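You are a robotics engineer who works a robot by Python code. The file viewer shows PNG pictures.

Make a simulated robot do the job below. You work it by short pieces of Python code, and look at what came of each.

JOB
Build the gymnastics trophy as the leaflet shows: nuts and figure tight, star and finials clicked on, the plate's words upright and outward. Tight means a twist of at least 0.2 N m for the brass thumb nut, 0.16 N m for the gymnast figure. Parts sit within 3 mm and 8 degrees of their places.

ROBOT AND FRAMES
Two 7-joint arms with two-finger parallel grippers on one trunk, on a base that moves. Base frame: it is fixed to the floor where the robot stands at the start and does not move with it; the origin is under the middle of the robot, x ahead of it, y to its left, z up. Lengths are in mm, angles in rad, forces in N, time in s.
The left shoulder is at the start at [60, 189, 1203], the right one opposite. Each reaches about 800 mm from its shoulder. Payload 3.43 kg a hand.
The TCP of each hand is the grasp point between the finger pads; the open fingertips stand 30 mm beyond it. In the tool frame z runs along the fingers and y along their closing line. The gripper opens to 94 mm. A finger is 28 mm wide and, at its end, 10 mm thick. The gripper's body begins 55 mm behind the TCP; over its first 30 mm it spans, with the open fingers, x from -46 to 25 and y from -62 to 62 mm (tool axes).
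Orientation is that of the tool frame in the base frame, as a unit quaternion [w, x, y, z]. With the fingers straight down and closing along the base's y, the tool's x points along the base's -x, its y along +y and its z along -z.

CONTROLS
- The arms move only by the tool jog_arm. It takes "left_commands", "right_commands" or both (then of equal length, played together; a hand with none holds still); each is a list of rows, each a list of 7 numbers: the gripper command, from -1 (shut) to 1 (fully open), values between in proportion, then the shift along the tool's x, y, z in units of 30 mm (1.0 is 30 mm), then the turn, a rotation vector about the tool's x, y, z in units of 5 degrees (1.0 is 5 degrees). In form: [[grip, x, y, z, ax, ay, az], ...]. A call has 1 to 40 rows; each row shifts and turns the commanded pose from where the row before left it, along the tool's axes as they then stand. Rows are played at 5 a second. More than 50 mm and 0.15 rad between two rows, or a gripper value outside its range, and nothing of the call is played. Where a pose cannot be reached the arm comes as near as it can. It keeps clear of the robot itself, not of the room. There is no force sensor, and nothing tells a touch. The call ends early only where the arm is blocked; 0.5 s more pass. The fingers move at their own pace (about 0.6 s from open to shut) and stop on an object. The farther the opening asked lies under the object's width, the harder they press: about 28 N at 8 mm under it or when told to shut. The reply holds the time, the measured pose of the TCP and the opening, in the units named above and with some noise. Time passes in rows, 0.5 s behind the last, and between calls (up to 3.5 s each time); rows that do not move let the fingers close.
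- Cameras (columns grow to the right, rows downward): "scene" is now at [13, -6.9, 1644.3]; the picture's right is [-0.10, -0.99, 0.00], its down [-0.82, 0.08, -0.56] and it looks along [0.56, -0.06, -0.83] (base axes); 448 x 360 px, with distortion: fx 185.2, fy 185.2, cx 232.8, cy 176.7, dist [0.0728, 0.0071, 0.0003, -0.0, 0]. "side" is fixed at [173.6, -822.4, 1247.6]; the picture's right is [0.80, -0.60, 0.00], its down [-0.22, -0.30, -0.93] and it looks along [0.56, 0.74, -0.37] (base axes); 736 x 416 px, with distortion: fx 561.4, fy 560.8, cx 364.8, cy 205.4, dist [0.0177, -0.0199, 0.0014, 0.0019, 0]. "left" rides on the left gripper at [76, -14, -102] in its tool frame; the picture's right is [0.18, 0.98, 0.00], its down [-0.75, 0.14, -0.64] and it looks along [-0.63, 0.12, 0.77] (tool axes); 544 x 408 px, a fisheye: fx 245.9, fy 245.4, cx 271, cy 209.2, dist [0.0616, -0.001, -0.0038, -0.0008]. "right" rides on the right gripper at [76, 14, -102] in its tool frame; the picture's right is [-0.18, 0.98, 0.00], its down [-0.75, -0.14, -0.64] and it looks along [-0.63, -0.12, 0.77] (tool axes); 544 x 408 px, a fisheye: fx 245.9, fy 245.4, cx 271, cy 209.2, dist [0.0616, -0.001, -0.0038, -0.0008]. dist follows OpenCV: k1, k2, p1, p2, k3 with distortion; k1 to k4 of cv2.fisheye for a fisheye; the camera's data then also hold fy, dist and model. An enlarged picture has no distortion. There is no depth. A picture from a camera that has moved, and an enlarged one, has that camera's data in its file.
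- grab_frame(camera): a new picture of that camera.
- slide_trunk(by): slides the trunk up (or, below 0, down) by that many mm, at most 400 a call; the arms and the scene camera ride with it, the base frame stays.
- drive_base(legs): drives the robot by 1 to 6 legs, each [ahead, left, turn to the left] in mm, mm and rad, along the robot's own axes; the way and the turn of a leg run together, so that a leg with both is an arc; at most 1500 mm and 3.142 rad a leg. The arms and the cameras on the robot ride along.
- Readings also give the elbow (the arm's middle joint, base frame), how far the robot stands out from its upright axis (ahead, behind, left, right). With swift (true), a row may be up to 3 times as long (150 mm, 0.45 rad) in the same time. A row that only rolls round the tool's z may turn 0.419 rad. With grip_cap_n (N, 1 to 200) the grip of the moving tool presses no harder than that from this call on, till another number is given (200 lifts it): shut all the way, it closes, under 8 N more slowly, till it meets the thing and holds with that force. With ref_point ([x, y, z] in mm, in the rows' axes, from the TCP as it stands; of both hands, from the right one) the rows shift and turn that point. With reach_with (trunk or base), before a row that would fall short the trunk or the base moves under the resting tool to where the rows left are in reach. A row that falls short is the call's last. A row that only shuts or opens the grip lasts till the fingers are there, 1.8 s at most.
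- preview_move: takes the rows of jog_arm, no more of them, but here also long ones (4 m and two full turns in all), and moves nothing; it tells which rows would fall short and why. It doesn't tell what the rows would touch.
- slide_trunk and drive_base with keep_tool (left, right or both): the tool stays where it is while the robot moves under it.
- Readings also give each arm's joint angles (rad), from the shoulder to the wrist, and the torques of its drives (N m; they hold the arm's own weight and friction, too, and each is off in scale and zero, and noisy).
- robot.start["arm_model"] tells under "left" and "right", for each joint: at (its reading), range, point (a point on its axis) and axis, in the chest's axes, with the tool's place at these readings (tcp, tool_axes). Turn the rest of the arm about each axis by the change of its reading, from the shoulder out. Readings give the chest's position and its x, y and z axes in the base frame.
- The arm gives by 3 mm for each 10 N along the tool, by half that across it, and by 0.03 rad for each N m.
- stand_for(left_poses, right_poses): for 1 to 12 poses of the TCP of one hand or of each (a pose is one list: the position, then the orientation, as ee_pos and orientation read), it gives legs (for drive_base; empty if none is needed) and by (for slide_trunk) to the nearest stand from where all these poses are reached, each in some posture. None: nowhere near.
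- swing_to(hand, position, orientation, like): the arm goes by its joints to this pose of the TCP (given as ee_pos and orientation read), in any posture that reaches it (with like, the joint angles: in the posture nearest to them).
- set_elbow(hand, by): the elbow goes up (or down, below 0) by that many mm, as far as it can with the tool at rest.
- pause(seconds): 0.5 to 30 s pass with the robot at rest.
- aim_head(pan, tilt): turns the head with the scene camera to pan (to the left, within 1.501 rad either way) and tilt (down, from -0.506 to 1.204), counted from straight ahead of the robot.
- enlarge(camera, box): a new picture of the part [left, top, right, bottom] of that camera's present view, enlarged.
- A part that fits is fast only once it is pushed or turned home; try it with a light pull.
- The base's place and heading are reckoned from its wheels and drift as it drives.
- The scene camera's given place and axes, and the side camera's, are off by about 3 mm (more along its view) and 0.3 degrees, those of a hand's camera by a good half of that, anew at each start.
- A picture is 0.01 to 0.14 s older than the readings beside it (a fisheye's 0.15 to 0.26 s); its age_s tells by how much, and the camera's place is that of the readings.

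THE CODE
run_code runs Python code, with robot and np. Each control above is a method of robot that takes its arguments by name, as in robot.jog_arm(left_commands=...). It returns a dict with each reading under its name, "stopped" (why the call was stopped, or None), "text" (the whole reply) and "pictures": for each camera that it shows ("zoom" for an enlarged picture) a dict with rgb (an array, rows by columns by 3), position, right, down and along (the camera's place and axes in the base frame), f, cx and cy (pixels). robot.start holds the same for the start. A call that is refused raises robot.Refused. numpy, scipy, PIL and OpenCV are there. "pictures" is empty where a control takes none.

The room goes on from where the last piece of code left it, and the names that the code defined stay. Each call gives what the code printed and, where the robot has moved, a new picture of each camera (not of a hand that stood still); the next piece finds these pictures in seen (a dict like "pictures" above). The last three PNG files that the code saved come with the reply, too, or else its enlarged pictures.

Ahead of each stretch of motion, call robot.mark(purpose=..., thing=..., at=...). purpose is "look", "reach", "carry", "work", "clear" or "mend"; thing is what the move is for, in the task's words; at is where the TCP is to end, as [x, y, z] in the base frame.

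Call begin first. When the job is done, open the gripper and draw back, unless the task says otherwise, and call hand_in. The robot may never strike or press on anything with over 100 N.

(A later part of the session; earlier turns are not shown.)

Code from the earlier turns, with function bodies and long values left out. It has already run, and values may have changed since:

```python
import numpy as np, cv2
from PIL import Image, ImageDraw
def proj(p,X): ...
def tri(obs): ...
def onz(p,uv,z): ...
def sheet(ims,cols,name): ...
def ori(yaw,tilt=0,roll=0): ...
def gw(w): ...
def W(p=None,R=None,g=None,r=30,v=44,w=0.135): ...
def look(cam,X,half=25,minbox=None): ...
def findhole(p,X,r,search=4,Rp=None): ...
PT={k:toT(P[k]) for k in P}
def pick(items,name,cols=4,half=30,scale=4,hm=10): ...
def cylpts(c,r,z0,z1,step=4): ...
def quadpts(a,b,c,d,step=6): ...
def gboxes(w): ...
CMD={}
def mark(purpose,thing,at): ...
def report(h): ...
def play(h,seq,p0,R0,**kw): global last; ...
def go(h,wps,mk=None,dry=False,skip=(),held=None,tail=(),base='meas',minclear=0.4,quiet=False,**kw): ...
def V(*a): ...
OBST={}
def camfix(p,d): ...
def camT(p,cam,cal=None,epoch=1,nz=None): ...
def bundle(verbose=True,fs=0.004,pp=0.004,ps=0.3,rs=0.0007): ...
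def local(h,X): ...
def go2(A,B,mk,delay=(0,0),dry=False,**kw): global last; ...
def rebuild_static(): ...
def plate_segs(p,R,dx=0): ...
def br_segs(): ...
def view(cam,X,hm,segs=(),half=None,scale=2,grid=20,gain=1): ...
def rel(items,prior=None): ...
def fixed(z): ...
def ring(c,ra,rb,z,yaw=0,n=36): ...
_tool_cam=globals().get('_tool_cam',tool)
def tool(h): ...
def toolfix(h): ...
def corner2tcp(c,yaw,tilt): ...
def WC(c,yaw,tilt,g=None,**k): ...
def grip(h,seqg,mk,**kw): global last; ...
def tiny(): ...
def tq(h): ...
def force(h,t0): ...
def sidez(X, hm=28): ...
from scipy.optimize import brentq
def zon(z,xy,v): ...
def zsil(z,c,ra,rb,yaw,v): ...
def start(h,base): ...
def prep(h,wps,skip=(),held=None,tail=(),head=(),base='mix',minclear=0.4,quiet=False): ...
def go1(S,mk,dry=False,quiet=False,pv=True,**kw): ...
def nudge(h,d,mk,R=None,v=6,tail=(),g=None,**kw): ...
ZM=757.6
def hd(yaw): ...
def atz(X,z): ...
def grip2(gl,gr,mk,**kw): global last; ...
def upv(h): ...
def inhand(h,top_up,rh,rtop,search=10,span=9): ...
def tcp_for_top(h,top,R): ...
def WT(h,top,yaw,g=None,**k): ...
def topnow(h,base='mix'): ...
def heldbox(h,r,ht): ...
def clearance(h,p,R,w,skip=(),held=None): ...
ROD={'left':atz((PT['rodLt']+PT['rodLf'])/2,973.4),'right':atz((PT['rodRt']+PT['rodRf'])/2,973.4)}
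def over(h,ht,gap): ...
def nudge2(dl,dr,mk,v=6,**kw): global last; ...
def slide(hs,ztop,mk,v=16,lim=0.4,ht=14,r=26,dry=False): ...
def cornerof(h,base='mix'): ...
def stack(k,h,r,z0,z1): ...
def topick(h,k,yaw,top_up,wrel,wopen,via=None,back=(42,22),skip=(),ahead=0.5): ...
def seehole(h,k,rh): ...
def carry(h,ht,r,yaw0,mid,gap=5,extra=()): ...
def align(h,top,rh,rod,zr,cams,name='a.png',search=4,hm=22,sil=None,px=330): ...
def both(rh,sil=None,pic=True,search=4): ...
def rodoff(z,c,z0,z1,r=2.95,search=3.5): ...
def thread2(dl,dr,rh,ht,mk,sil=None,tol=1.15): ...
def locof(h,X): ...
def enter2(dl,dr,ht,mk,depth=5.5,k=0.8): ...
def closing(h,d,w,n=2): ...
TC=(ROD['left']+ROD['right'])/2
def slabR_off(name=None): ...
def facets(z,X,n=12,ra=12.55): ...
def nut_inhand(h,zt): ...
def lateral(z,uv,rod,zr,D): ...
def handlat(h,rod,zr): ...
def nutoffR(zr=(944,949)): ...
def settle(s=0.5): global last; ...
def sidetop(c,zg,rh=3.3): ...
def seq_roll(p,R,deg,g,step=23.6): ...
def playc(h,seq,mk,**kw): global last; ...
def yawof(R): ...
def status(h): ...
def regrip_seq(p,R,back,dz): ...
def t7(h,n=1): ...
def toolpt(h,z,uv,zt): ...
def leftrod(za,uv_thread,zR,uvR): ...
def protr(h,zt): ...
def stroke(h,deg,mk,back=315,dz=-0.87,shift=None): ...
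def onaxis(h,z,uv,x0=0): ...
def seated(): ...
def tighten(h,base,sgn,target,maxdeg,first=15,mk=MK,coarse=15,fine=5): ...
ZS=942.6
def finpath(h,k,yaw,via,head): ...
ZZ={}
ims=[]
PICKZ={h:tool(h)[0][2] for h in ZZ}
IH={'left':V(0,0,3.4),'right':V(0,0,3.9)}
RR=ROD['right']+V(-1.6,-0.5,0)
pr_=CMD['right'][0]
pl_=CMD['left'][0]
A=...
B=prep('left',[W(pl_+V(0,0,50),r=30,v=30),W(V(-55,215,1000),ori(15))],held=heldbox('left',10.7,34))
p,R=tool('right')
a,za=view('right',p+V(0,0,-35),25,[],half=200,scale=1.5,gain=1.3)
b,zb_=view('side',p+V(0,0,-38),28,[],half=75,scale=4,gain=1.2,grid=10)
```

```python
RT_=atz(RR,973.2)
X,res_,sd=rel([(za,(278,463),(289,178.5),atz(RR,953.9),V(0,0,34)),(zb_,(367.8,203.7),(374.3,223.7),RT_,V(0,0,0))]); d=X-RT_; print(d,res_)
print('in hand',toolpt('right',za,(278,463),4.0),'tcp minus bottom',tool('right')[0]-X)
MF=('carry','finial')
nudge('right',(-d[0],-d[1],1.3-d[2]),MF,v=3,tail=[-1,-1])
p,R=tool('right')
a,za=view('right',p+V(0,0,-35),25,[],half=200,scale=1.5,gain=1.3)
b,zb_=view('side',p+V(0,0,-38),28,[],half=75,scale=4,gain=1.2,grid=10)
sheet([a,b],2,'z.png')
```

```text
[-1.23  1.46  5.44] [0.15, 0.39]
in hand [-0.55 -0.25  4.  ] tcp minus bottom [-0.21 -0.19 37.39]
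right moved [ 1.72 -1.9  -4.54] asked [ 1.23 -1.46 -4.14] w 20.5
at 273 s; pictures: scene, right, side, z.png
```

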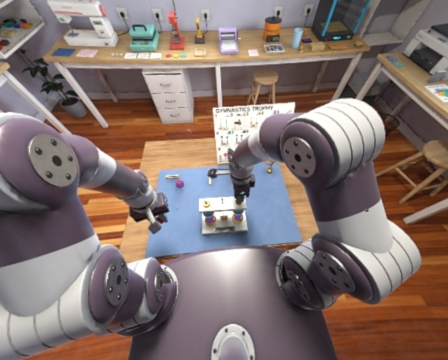

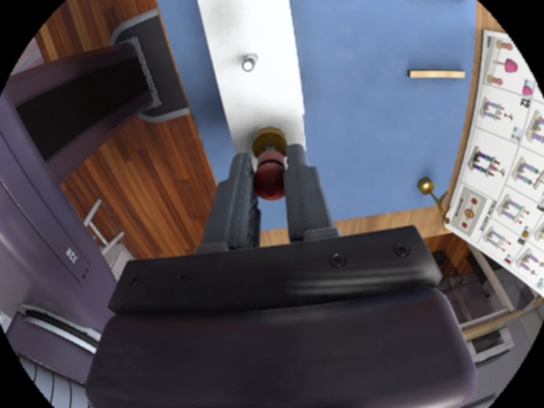

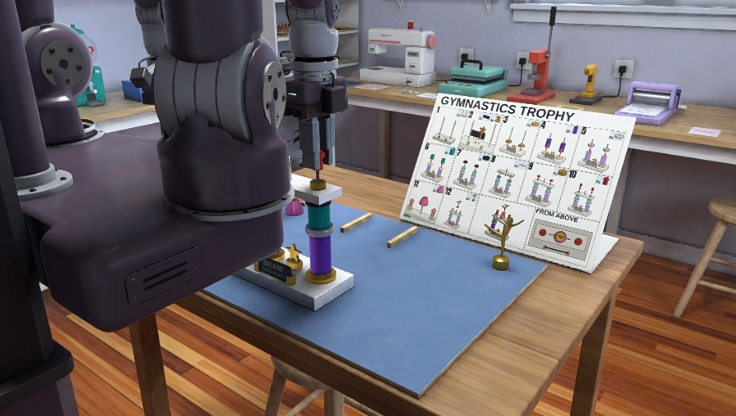

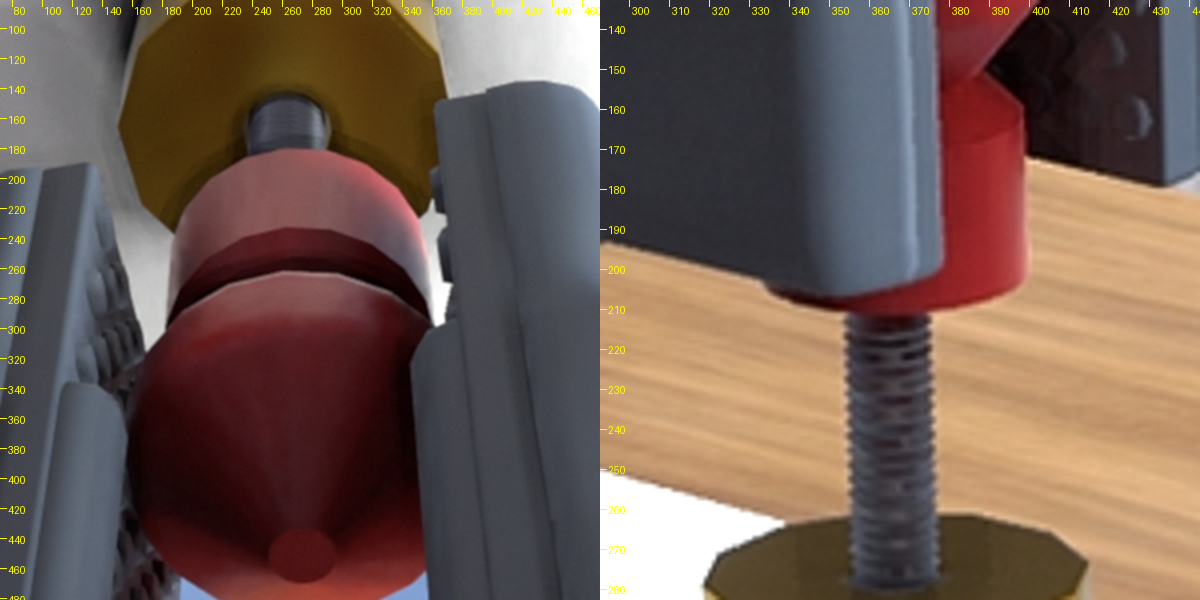

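```python
def pressdown(h,first,step,fmax,nmax,mk,T0,dxy=(0,0)):
    z0=tool(h)[0][2]; cz=0
    for i in range(nmax):
        dz=first if i==0 else step
        go1(prep(h,[W(CMD[h][0]+V(*(dxy if i==0 else (0,0)),-dz),v=3.5)],base='cmd',minclear=-99,quiet=True),mk,quiet=True,pv=False); cz+=dz
        F_=force(h,T0); print(f'asked {cz:.1f} went {z0-tool(h)[0][2]:.1f} F {F_}')
        if F_[2]<-fmax: break
    return F_
FREF=atz(RR,968); fv=lambda: view('side',FREF,25,[],half=60,scale=4,gain=1.2,grid=10)[0]
T0=tq('right'); ims=[fv()]
pressdown('right',6,4,5,3,('work','finial'),T0,(-0.55,0)); ims.append(fv()); sheet(ims,2,'z.png')
```

```text
asked 6.0 went 5.0 F [ 1.63 -2.23 -1.63]
asked 10.0 went 9.8 F [-0.58 -1.7   0.3 ]
asked 14.0 went 11.0 F [ 2.33 -1.89 -9.82]
at 275 s; pictures: scene, right, side, z.png
```

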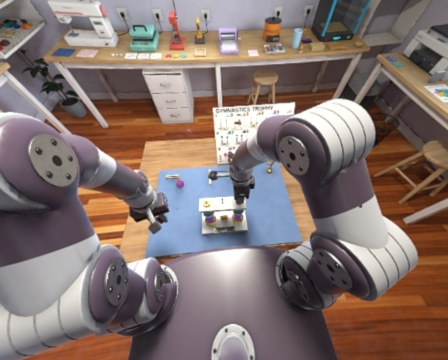

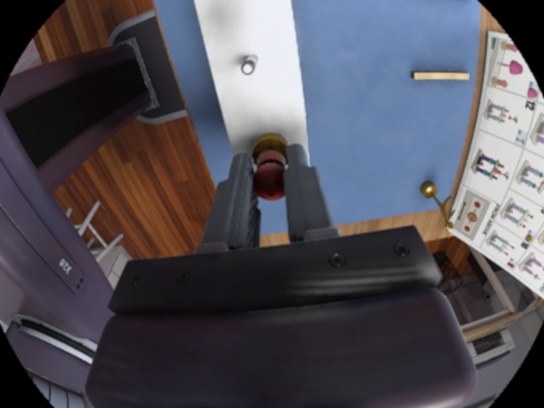

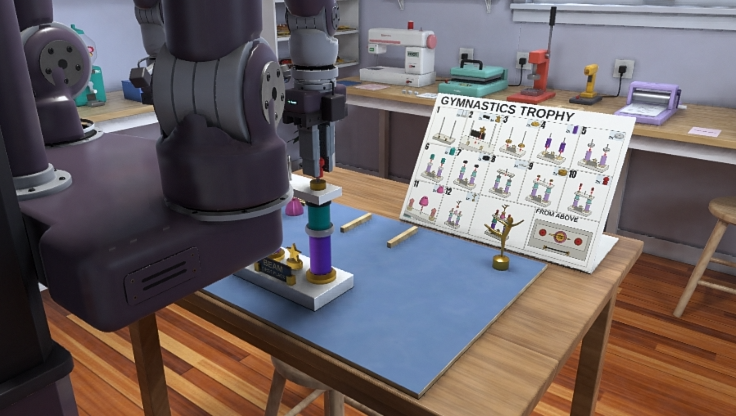

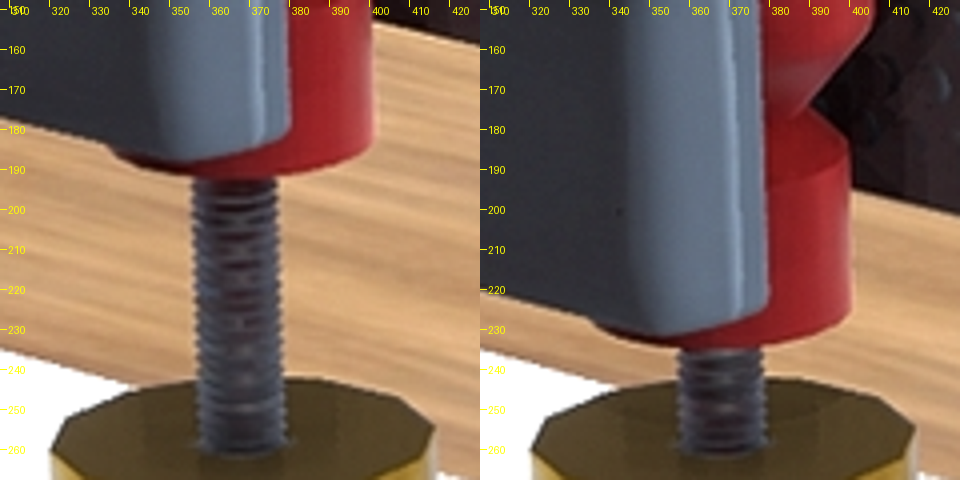

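```python
WF=('work','finial')
nudge('right',(0,0,-4.2),WF,v=3); F_=force('right',T0); print(F_); ims=[fv()]
nudge('right',(0,0,-F_[2]*0.32+1.7),WF,v=5); print(force('right',T0)); ims.append(fv()); sheet(ims,2,'z.png')
```

```text
right moved [-0.11 -0.01  0.01] asked [ 0.   0.  -4.2] w 20.5 
[  0.81  -1.48 -19.02]
right moved [ 0.18 -0.01 -0.02] asked [0.   0.   7.79] w 20.5 
[ 1.13 -4.14  1.42]
at 277 s; pictures: scene, side, z.png
```

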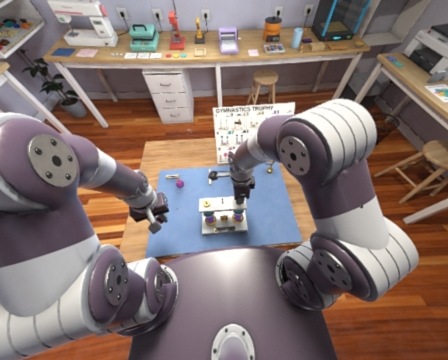

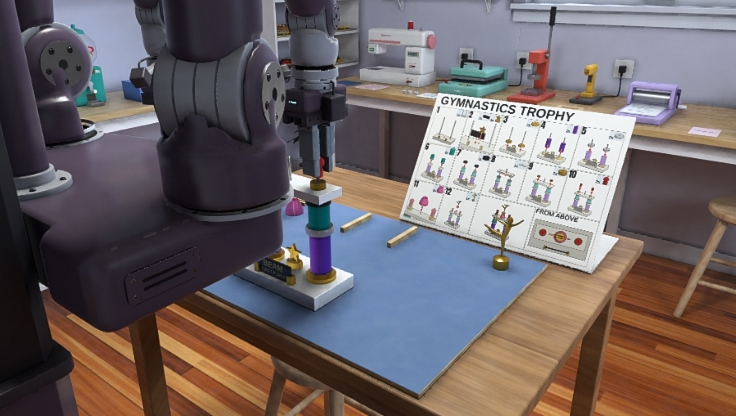

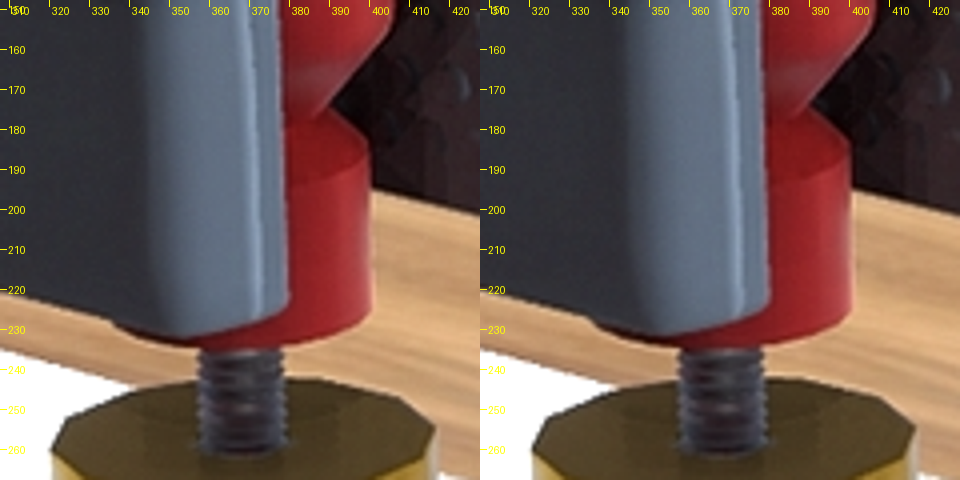

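```python
nudge('right',(0,0,2.0),WF,v=3); print(force('right',T0)); ims[0]=fv(); sheet(ims[::-1],2,'z.png')
```

```text
right moved [ 0.41 -0.48  2.71] asked [0. 0. 2.] w 20.5 
[-0.64 -2.21  1.89]
at 277 s; pictures: scene, side, z.png
```

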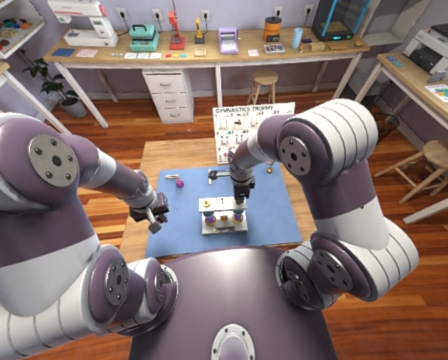

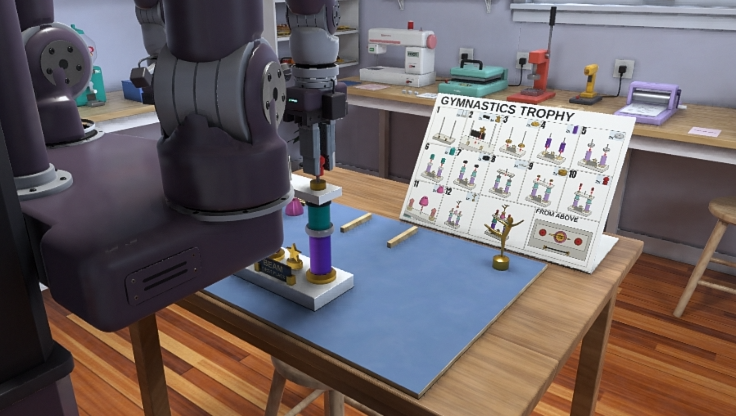

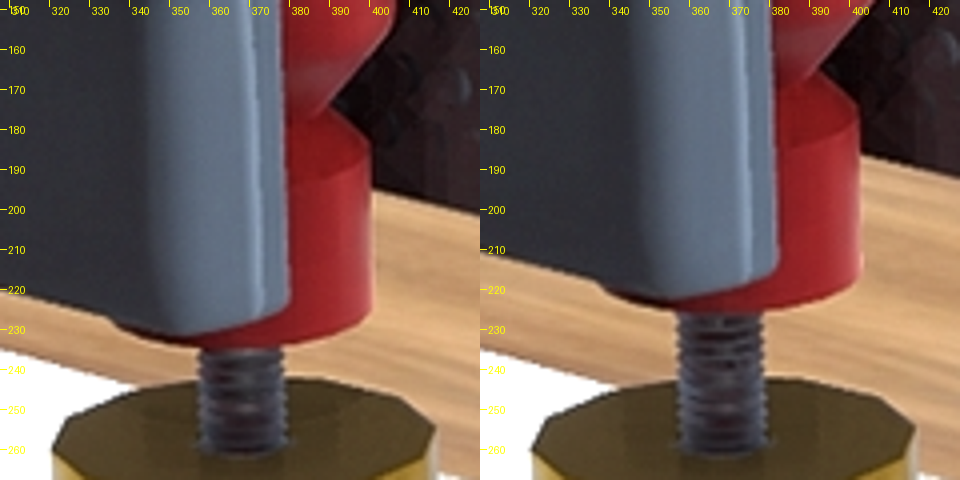

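```python
def finz():
    z=look('side',FREF,25); uv=proj(z,FREF)[0]; x=int(round(uv[0])); rgb=z['rgb'].astype(float)
    red=(rgb[...,0]-1.6*rgb[...,1]); col=red[:,x+18:x+23].mean(1); ys=np.arange(150,262); c=col[ys]; hi=np.percentile(c,90); k=np.where(c>0.5*hi)[0].max()
    y=ys[k]+(c[k]-0.5*hi)/(c[k]-c[k+1]); return round(973.2-(y-uv[1]+18.0-7.9)*0.289,2)
print('now',finz()); LOG=[]; cz=0
def step(dz,dxy=(0,0),v=3.5,mk=WF):
    global cz
    go1(prep('right',[W(CMD['right'][0]+V(*dxy,dz),v=v)],base='cmd',minclear=-99,quiet=True),mk,quiet=True,pv=False); cz+=dz
    F_=force('right',T0); LOG.append((round(cz,1),finz(),round(F_[2],1))); print(LOG[-1],F_[:2])
step(10.5,(-0.2,0.2),v=6,mk=('mend','finial'))
step(-10.5,v=5); 
for dz in (-1.5,-1.5,-1.5,-2,-5): step(dz)
fv().save('z.png')
```

```text
now 965.98
(10.5, np.float64(977.27), np.float64(-1.4)) [1.11 0.37]
(0.0, np.float64(966.73), np.float64(-0.9)) [-0.71 -1.07]
(-1.5, np.float64(964.58), np.float64(-1.0)) [ 1.16 -2.24]
(-3.0, np.float64(964.43), np.float64(-0.4)) [-1.52  0.19]
(-4.5, np.float64(963.55), np.float64(-4.6)) [ 1.37 -1.68]
(-6.5, np.float64(963.53), np.float64(-12.4)) [ 0.97 -0.17]
(-11.5, np.float64(963.49), np.float64(-23.7)) [ 0.45 -1.33]
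at 282 s; pictures: scene, side, z.png
```

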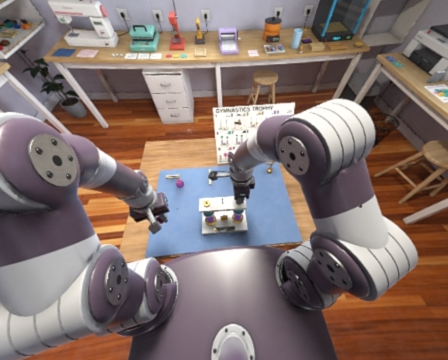

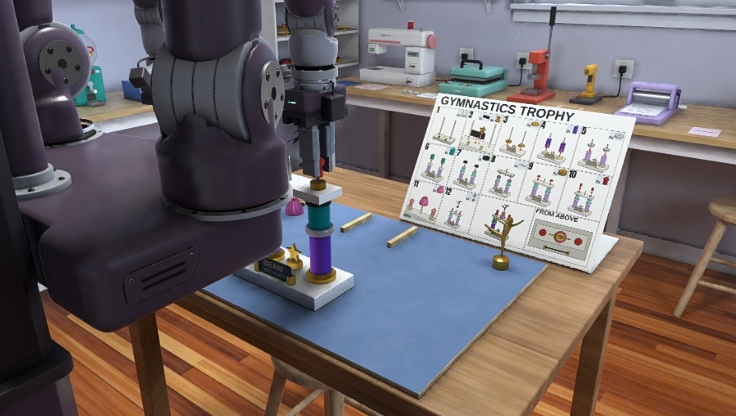

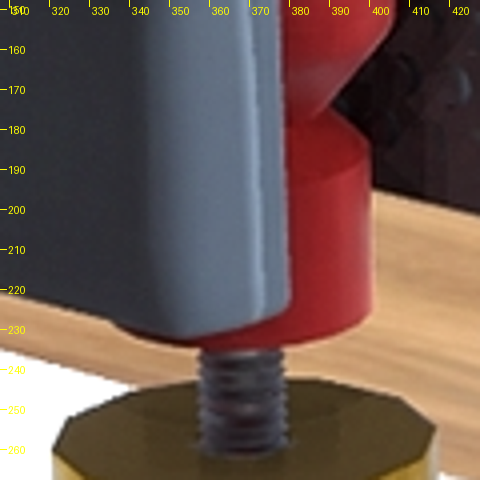

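```python
step(9.7,v=5); settle(); print(finz(),force('right',T0)); fv().save('z.png')
```

```text
(-1.8, np.float64(963.57), np.float64(3.3)) [-2.24 -2.25]
963.57 [-1.15 -1.26  1.35]
at 283 s; pictures: scene, side, z.png
```

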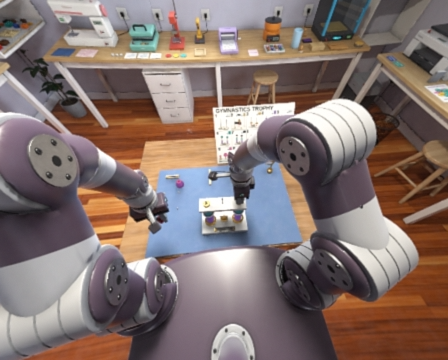

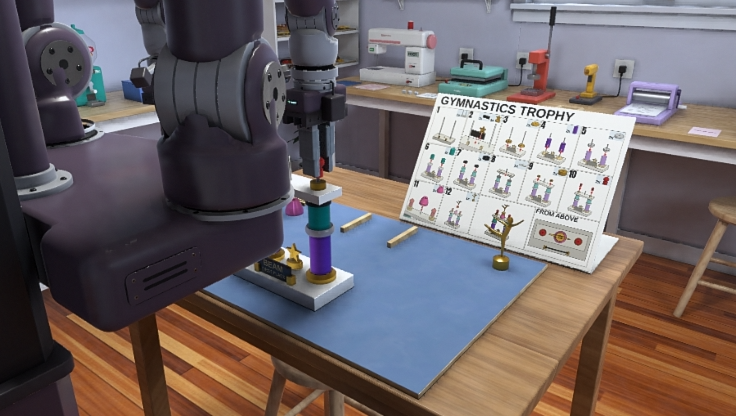

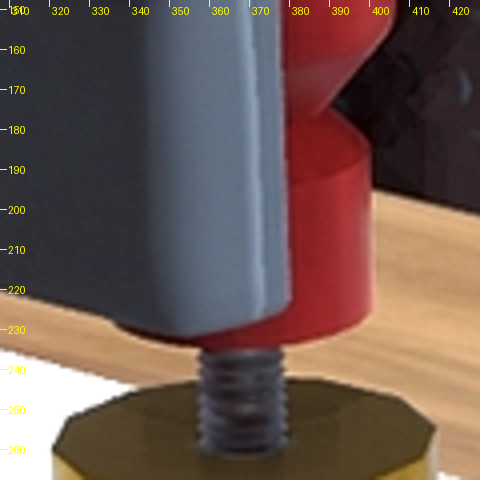

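```python
OBST['finR']=cylpts(RR,11,963,997.5)
zq=tool('right')[0][2]; grip('right',[gw(38),gw(38)],('clear','finial')); print('spring',tool('right')[0][2]-zq,finz())
p=CMD['right'][0]; FIG=V(263,-271,ZM)
A=prep('right',[W(p+V(0,0,45),r=20,v=30),W(V(120,-190,1020),ori(-45),gw(56),r=70),W(FIG+V(-12,0,170),ori(0))],base='cmd',skip=('finR','nutR','slab'))
IH['left']=V(-0.6,0,3.4); RLd=V(0.5,62.2,973.2)
B=prep('left',[W(V(-25,130,1045),ori(10),r=35),WT('left',RLd+V(0,0,34+30),8,r=18),WT('left',RLd+V(0,0,34+5),8,v=10)],held=heldbox('left',10.7,34),tail=[-1,-1])
go2(B,A,('carry','finial'),delay=(7,0))
p,R=tool('left')
a,za=view('left',p+V(0,0,-32),25,[],half=220,scale=1.5,gain=1.3)
PK=pick([('left',atz(RR,997.5)),('left',atz(TC,987.3)),('side',atz(RR,997.5)),('scene',atz(RR,997.5)),('side',atz(TC,987.3)),('scene',atz(TC,987.3))],'a.png',cols=3,half=40,scale=4)
sheet([a,view('scene',p+V(0,0,-38),28,[],half=55,scale=6,gain=1.2,grid=10)[0]],2,'z.png')
```

```text
right w 37.5 
spring 1.4808299129024363 963.57
right 17 rows; near: {}
left 12 rows; near: {'rodL': (3.7, 'held', 9)}
19 rows, hands apart 205 every row is in reach
left at [   0.43   60.74 1014.57] w 20.2 err [ 0.52 -1.38 -1.03] ang [ 0.09 -0.23  0.08] q [-0.44  0.13  0.36  2.08 -0.01  0.56  0.58] chest 1150.5 t 288.1 
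right at [ 252.29 -270.39  927.82] w 55.9 err [1.29 0.61 0.22] ang [ 0.13 -0.04  0.05] q [ 0.15  0.95  0.28  0.96  0.    0.95 -0.15] chest 1150.5 t 288.1
at 288 s; pictures: scene, right, left, side, a.png, z.png
```

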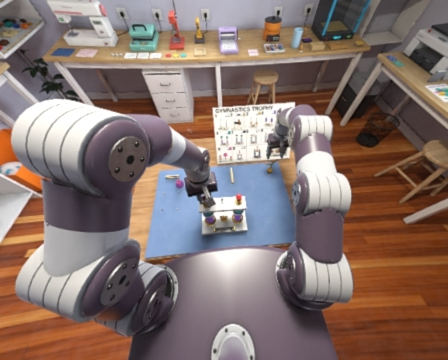

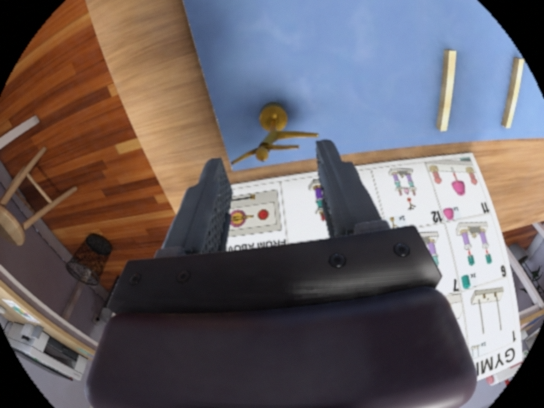

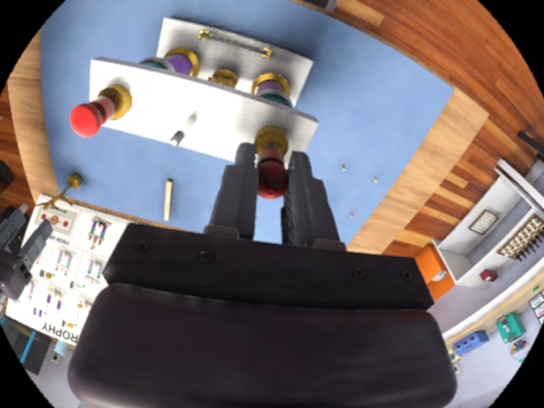

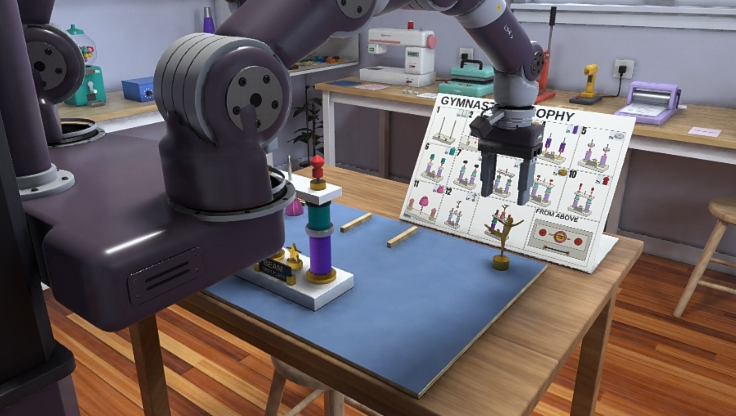

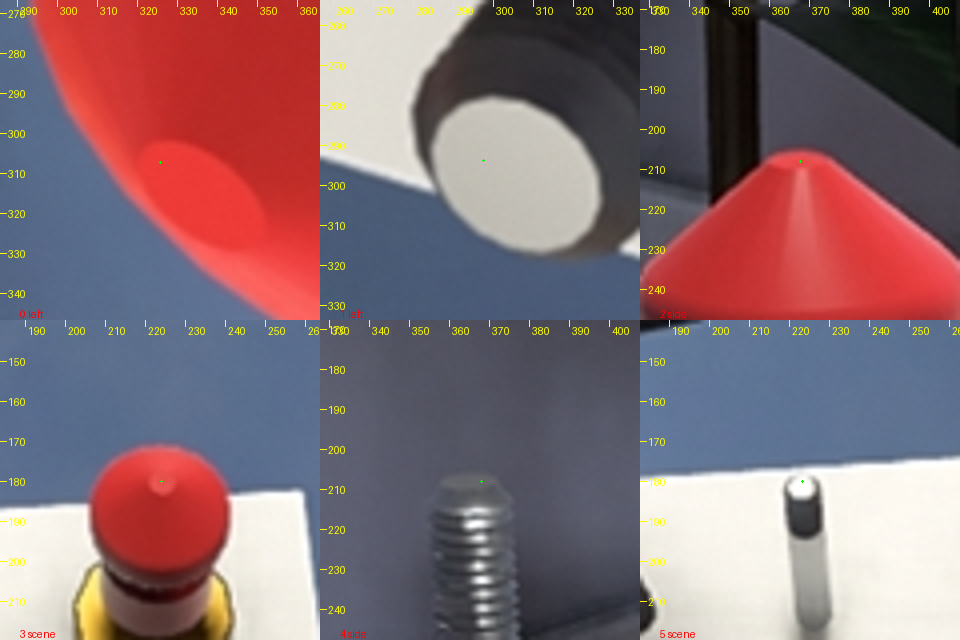

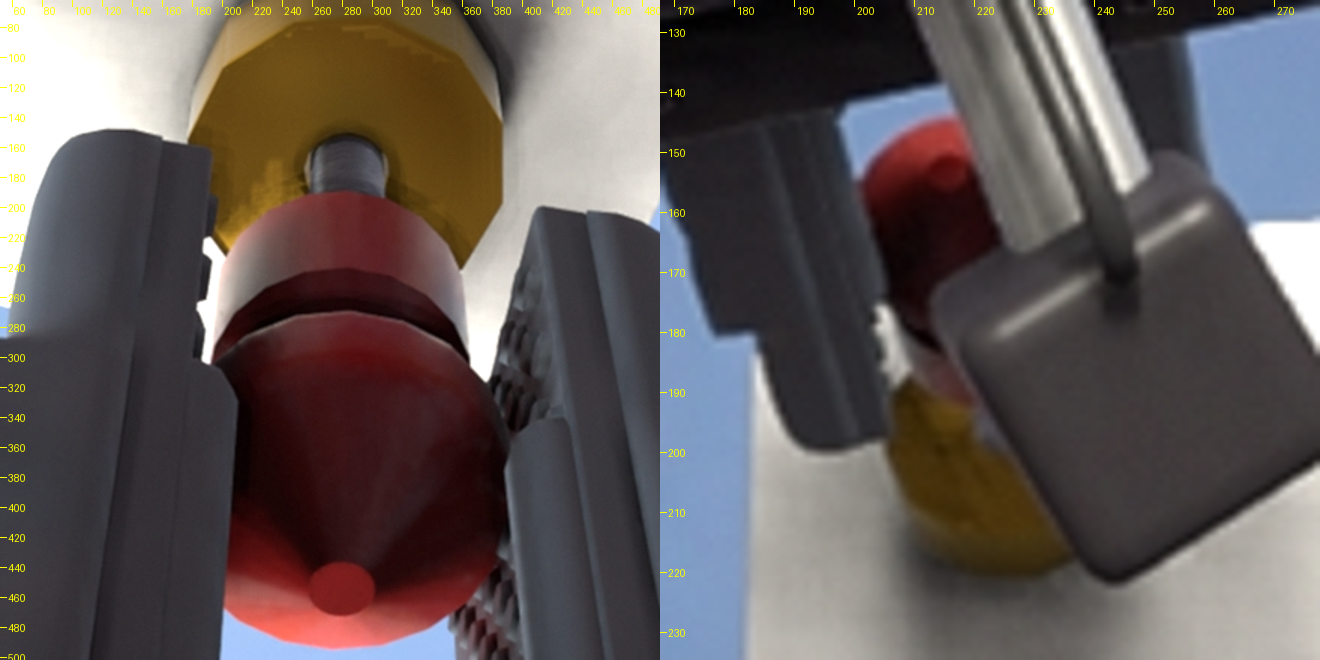

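```python
def leftfin(za,uv_hole,zR,uvR,uv_tip):
    f=lambda dz:(onz(za,uv_hole,953.9+dz),onz(zR,uvR,997.5+dz))
    dz=brentq(lambda v: np.linalg.norm((f(v)[0]-f(v)[1])[:2])-124.05,-8,8); XL=f(dz)[0]
    p,R=_tool_cam('left'); L=toolpt('left',za,uv_tip,3.4); b=p+R@(L+V(0,0,34)); d=b-atz(XL,973.2+dz); print('dz',round(dz,2),'in hand',L,'offset',d,'rod',XL); return d,dz
d,dz=leftfin(za,(282.5,174.5),PK[0],(336,315.5),(279.5,454))
print('check by centre stud',onz(PK[1],(302.5,297.5),987.2+dz),onz(PK[0],(336,315.5),997.5+dz))
CS=tri([(PK[4],(365.5,208)),(PK[5],(223,181.5))]); print('centre stud',CS,'fin R',tri([(PK[2],(367.8,207.5)),(PK[3],(224.3,180.5))]))
T0=tq('left'); B0=[tq('left')]
nudge('left',(-d[0],-d[1],1.5-d[2]),MF,v=3,tail=[-1,-1])
p,R=tool('left')
a,za=view('left',p+V(0,0,-32),25,[],half=220,scale=1.5,gain=1.3)
PK=pick([('left',atz(RR,997.5))],'z.png',cols=1,half=55,scale=6); sheet([a,Image.open('z.png')],2,'z.png')
```

```text
dz -0.76 in hand [-0.32  0.25  3.4 ] offset [-0.64 -0.67  4.89] rod [  2.06  62.48 953.14]
check by centre stud [  1.69   0.76 986.44] [  0.68 -61.56 996.74]
centre stud (array([  0.01,   0.62, 987.43]), [0.09, 0.09]) fin R (array([ -1.01, -62.24, 997.71]), [0.11, 0.11])
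left moved [ 0.36  1.59 -2.58] asked [ 0.64  0.67 -3.39] w 20.2
at 289 s; pictures: scene, side, z.png
```

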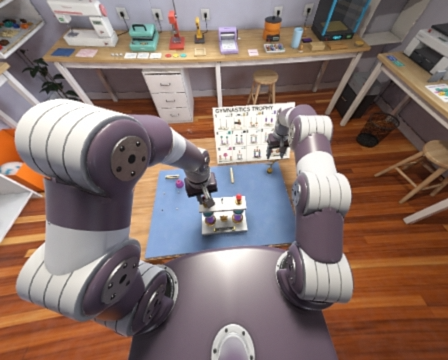

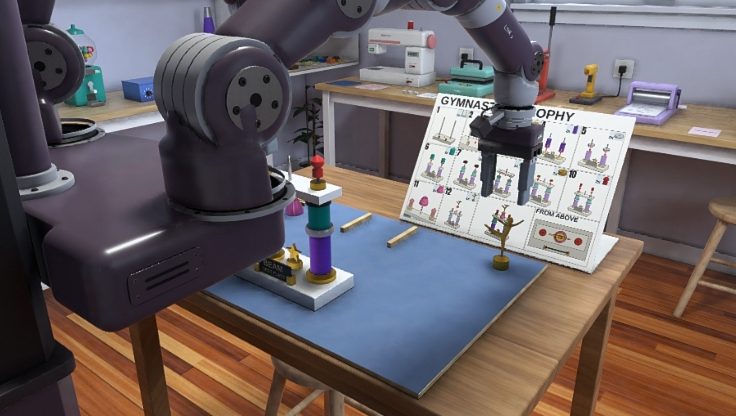

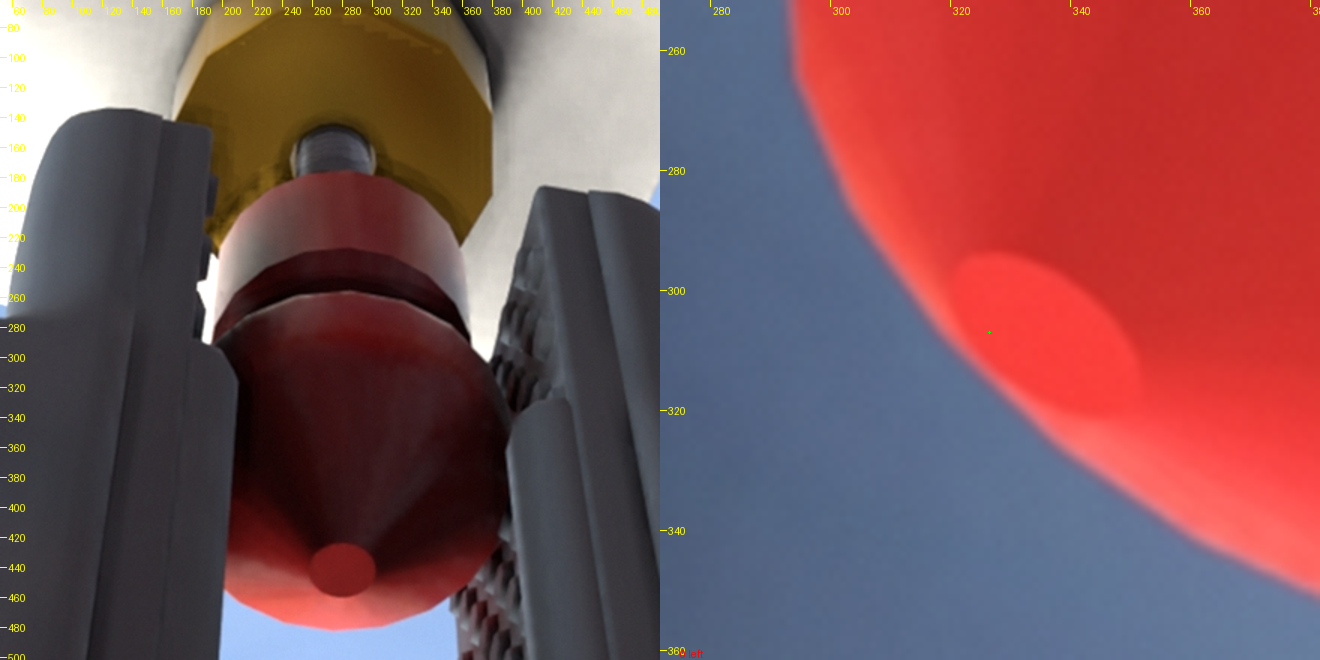

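```python
d,dz=leftfin(za,(274,168),PK[0],(335.5,307.5),(280,441.5)); g=d[2]
def handz():
    """height of the held finial's foot, from the centre stud's bright tip in the left camera"""
    z=look('left',atz(CS[0],987.3),10); Xh,uv,s,s15=findhole({**z,'rgb':255-z['rgb']},atz(CS[0],987.3),2.0,4)
    p,R=_tool_cam('left'); b=p+R@V(-0.3,0.2,37.4); f=lambda dz:np.linalg.norm((onz(z,uv,987.3+dz)-b)[:2])-61.75
    dz=brentq(f,-30,30); return round(b[2]-dz,2),round(s,2)
print(handz()); cz=0
def stepL(dz,dxy=(0,0),v=3.5):
    global cz
    go1(prep('left',[W(CMD['left'][0]+V(*dxy,dz),v=v)],base='cmd',minclear=-99,quiet=True,tail=[-1]),WF,quiet=True,pv=False); cz+=dz
    F_=force('left',T0); hz=handz(); print(round(cz,1),hz,F_); return F_,hz[0]
F_,h1=stepL(-g-6.5,-0.7*d[:2]); c1=cz
if F_[2]>-4:
    F_,h2=stepL(-9.2)
p,R=tool('left'); view('left',p+V(0,0,-32),25,[],half=200,scale=1,gain=1.3)[0].save('z.png')
```

```text
dz -0.82 in hand [-0.34  0.26  3.4 ] offset [-0.39  0.53  1.69] rod [  1.06  62.56 953.08]
(np.float64(974.79), 0.76)
-8.2 (np.float64(970.22), 0.79) [-1.46 -0.26  1.37]
-17.4 (np.float64(947.61), 0.94) [ -0.99  -2.28 -11.34]
at 291 s; pictures: scene, left, side, z.png
```

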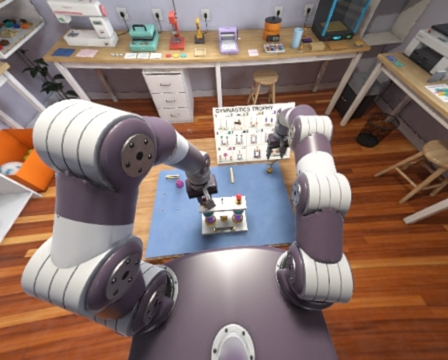

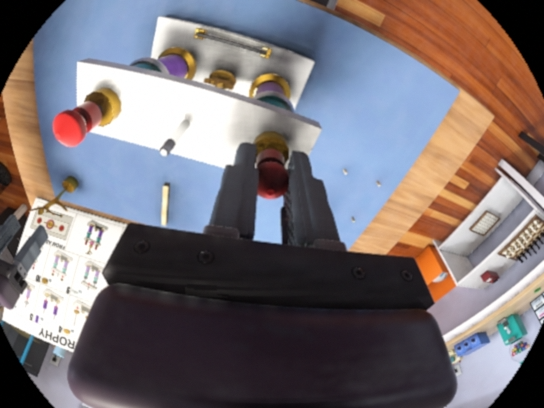

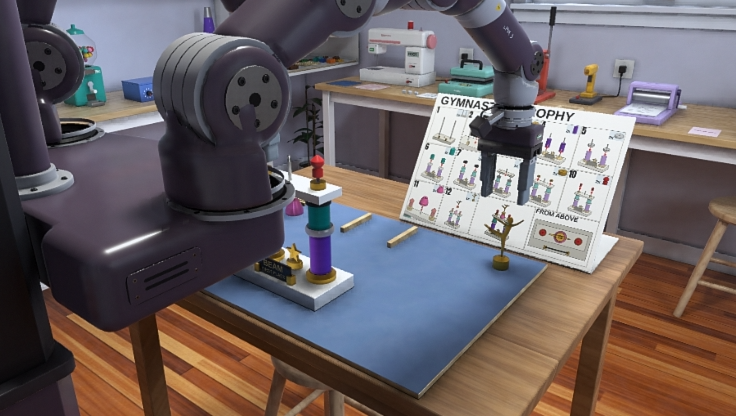

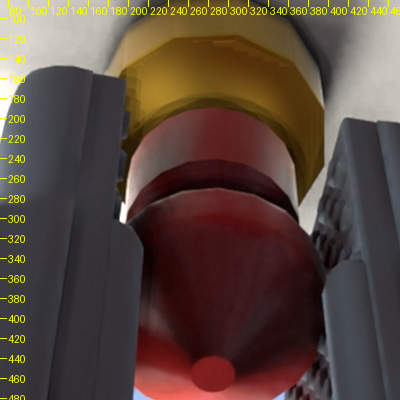

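```python
import inspect
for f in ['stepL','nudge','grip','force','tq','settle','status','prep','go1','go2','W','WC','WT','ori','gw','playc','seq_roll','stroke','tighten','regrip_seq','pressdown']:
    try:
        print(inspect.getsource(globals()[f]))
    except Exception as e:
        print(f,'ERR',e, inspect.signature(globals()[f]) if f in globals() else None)
print(cz, T0)
print(OBST.keys())
tiny()
```

```text
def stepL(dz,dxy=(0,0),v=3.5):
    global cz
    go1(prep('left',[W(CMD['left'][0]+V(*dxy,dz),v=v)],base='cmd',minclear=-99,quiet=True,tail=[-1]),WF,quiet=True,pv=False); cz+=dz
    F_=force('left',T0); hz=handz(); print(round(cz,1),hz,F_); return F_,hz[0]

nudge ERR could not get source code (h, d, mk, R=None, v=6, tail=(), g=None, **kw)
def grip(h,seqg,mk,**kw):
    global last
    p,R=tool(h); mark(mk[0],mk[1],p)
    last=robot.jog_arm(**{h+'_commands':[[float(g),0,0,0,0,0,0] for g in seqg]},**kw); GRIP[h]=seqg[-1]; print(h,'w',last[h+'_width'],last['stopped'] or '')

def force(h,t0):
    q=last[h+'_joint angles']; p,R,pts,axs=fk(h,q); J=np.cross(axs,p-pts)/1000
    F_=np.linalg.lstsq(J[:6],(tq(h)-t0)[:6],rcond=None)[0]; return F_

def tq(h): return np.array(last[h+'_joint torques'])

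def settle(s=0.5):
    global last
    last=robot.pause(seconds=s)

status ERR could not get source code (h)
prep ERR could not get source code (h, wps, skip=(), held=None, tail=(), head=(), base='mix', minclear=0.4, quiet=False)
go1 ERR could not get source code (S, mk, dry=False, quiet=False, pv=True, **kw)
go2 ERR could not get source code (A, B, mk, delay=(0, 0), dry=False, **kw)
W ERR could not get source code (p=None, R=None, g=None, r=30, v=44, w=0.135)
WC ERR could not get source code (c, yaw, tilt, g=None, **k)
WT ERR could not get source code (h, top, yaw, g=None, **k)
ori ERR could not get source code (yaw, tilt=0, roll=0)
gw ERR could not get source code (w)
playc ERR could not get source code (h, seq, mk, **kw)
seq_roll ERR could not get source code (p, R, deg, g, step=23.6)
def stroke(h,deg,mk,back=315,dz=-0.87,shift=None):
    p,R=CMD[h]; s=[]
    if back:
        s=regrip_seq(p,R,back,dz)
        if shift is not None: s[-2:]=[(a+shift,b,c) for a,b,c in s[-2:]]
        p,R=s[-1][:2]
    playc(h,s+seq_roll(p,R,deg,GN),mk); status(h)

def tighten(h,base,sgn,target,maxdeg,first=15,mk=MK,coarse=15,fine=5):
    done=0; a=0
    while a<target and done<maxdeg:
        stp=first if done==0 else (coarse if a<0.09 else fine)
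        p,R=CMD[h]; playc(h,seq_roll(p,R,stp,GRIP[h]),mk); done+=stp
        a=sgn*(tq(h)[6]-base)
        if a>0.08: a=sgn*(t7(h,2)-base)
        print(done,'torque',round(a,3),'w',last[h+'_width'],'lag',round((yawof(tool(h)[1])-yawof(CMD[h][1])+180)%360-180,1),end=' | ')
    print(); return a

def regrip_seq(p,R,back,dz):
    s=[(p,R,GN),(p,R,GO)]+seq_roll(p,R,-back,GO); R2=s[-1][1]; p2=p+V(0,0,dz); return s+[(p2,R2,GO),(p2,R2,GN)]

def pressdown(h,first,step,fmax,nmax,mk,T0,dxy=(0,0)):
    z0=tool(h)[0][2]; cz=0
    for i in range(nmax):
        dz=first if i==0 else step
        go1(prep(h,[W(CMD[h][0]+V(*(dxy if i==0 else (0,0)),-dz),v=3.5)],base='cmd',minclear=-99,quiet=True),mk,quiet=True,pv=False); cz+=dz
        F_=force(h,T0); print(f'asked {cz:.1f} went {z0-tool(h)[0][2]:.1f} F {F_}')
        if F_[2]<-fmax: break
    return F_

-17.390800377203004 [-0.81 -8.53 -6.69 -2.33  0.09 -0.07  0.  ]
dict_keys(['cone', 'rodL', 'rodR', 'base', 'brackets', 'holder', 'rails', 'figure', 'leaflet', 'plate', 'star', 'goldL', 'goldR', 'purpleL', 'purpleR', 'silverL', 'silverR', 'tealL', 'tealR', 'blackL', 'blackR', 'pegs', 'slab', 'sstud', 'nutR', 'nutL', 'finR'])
at 291 s; pictures: z.png
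```

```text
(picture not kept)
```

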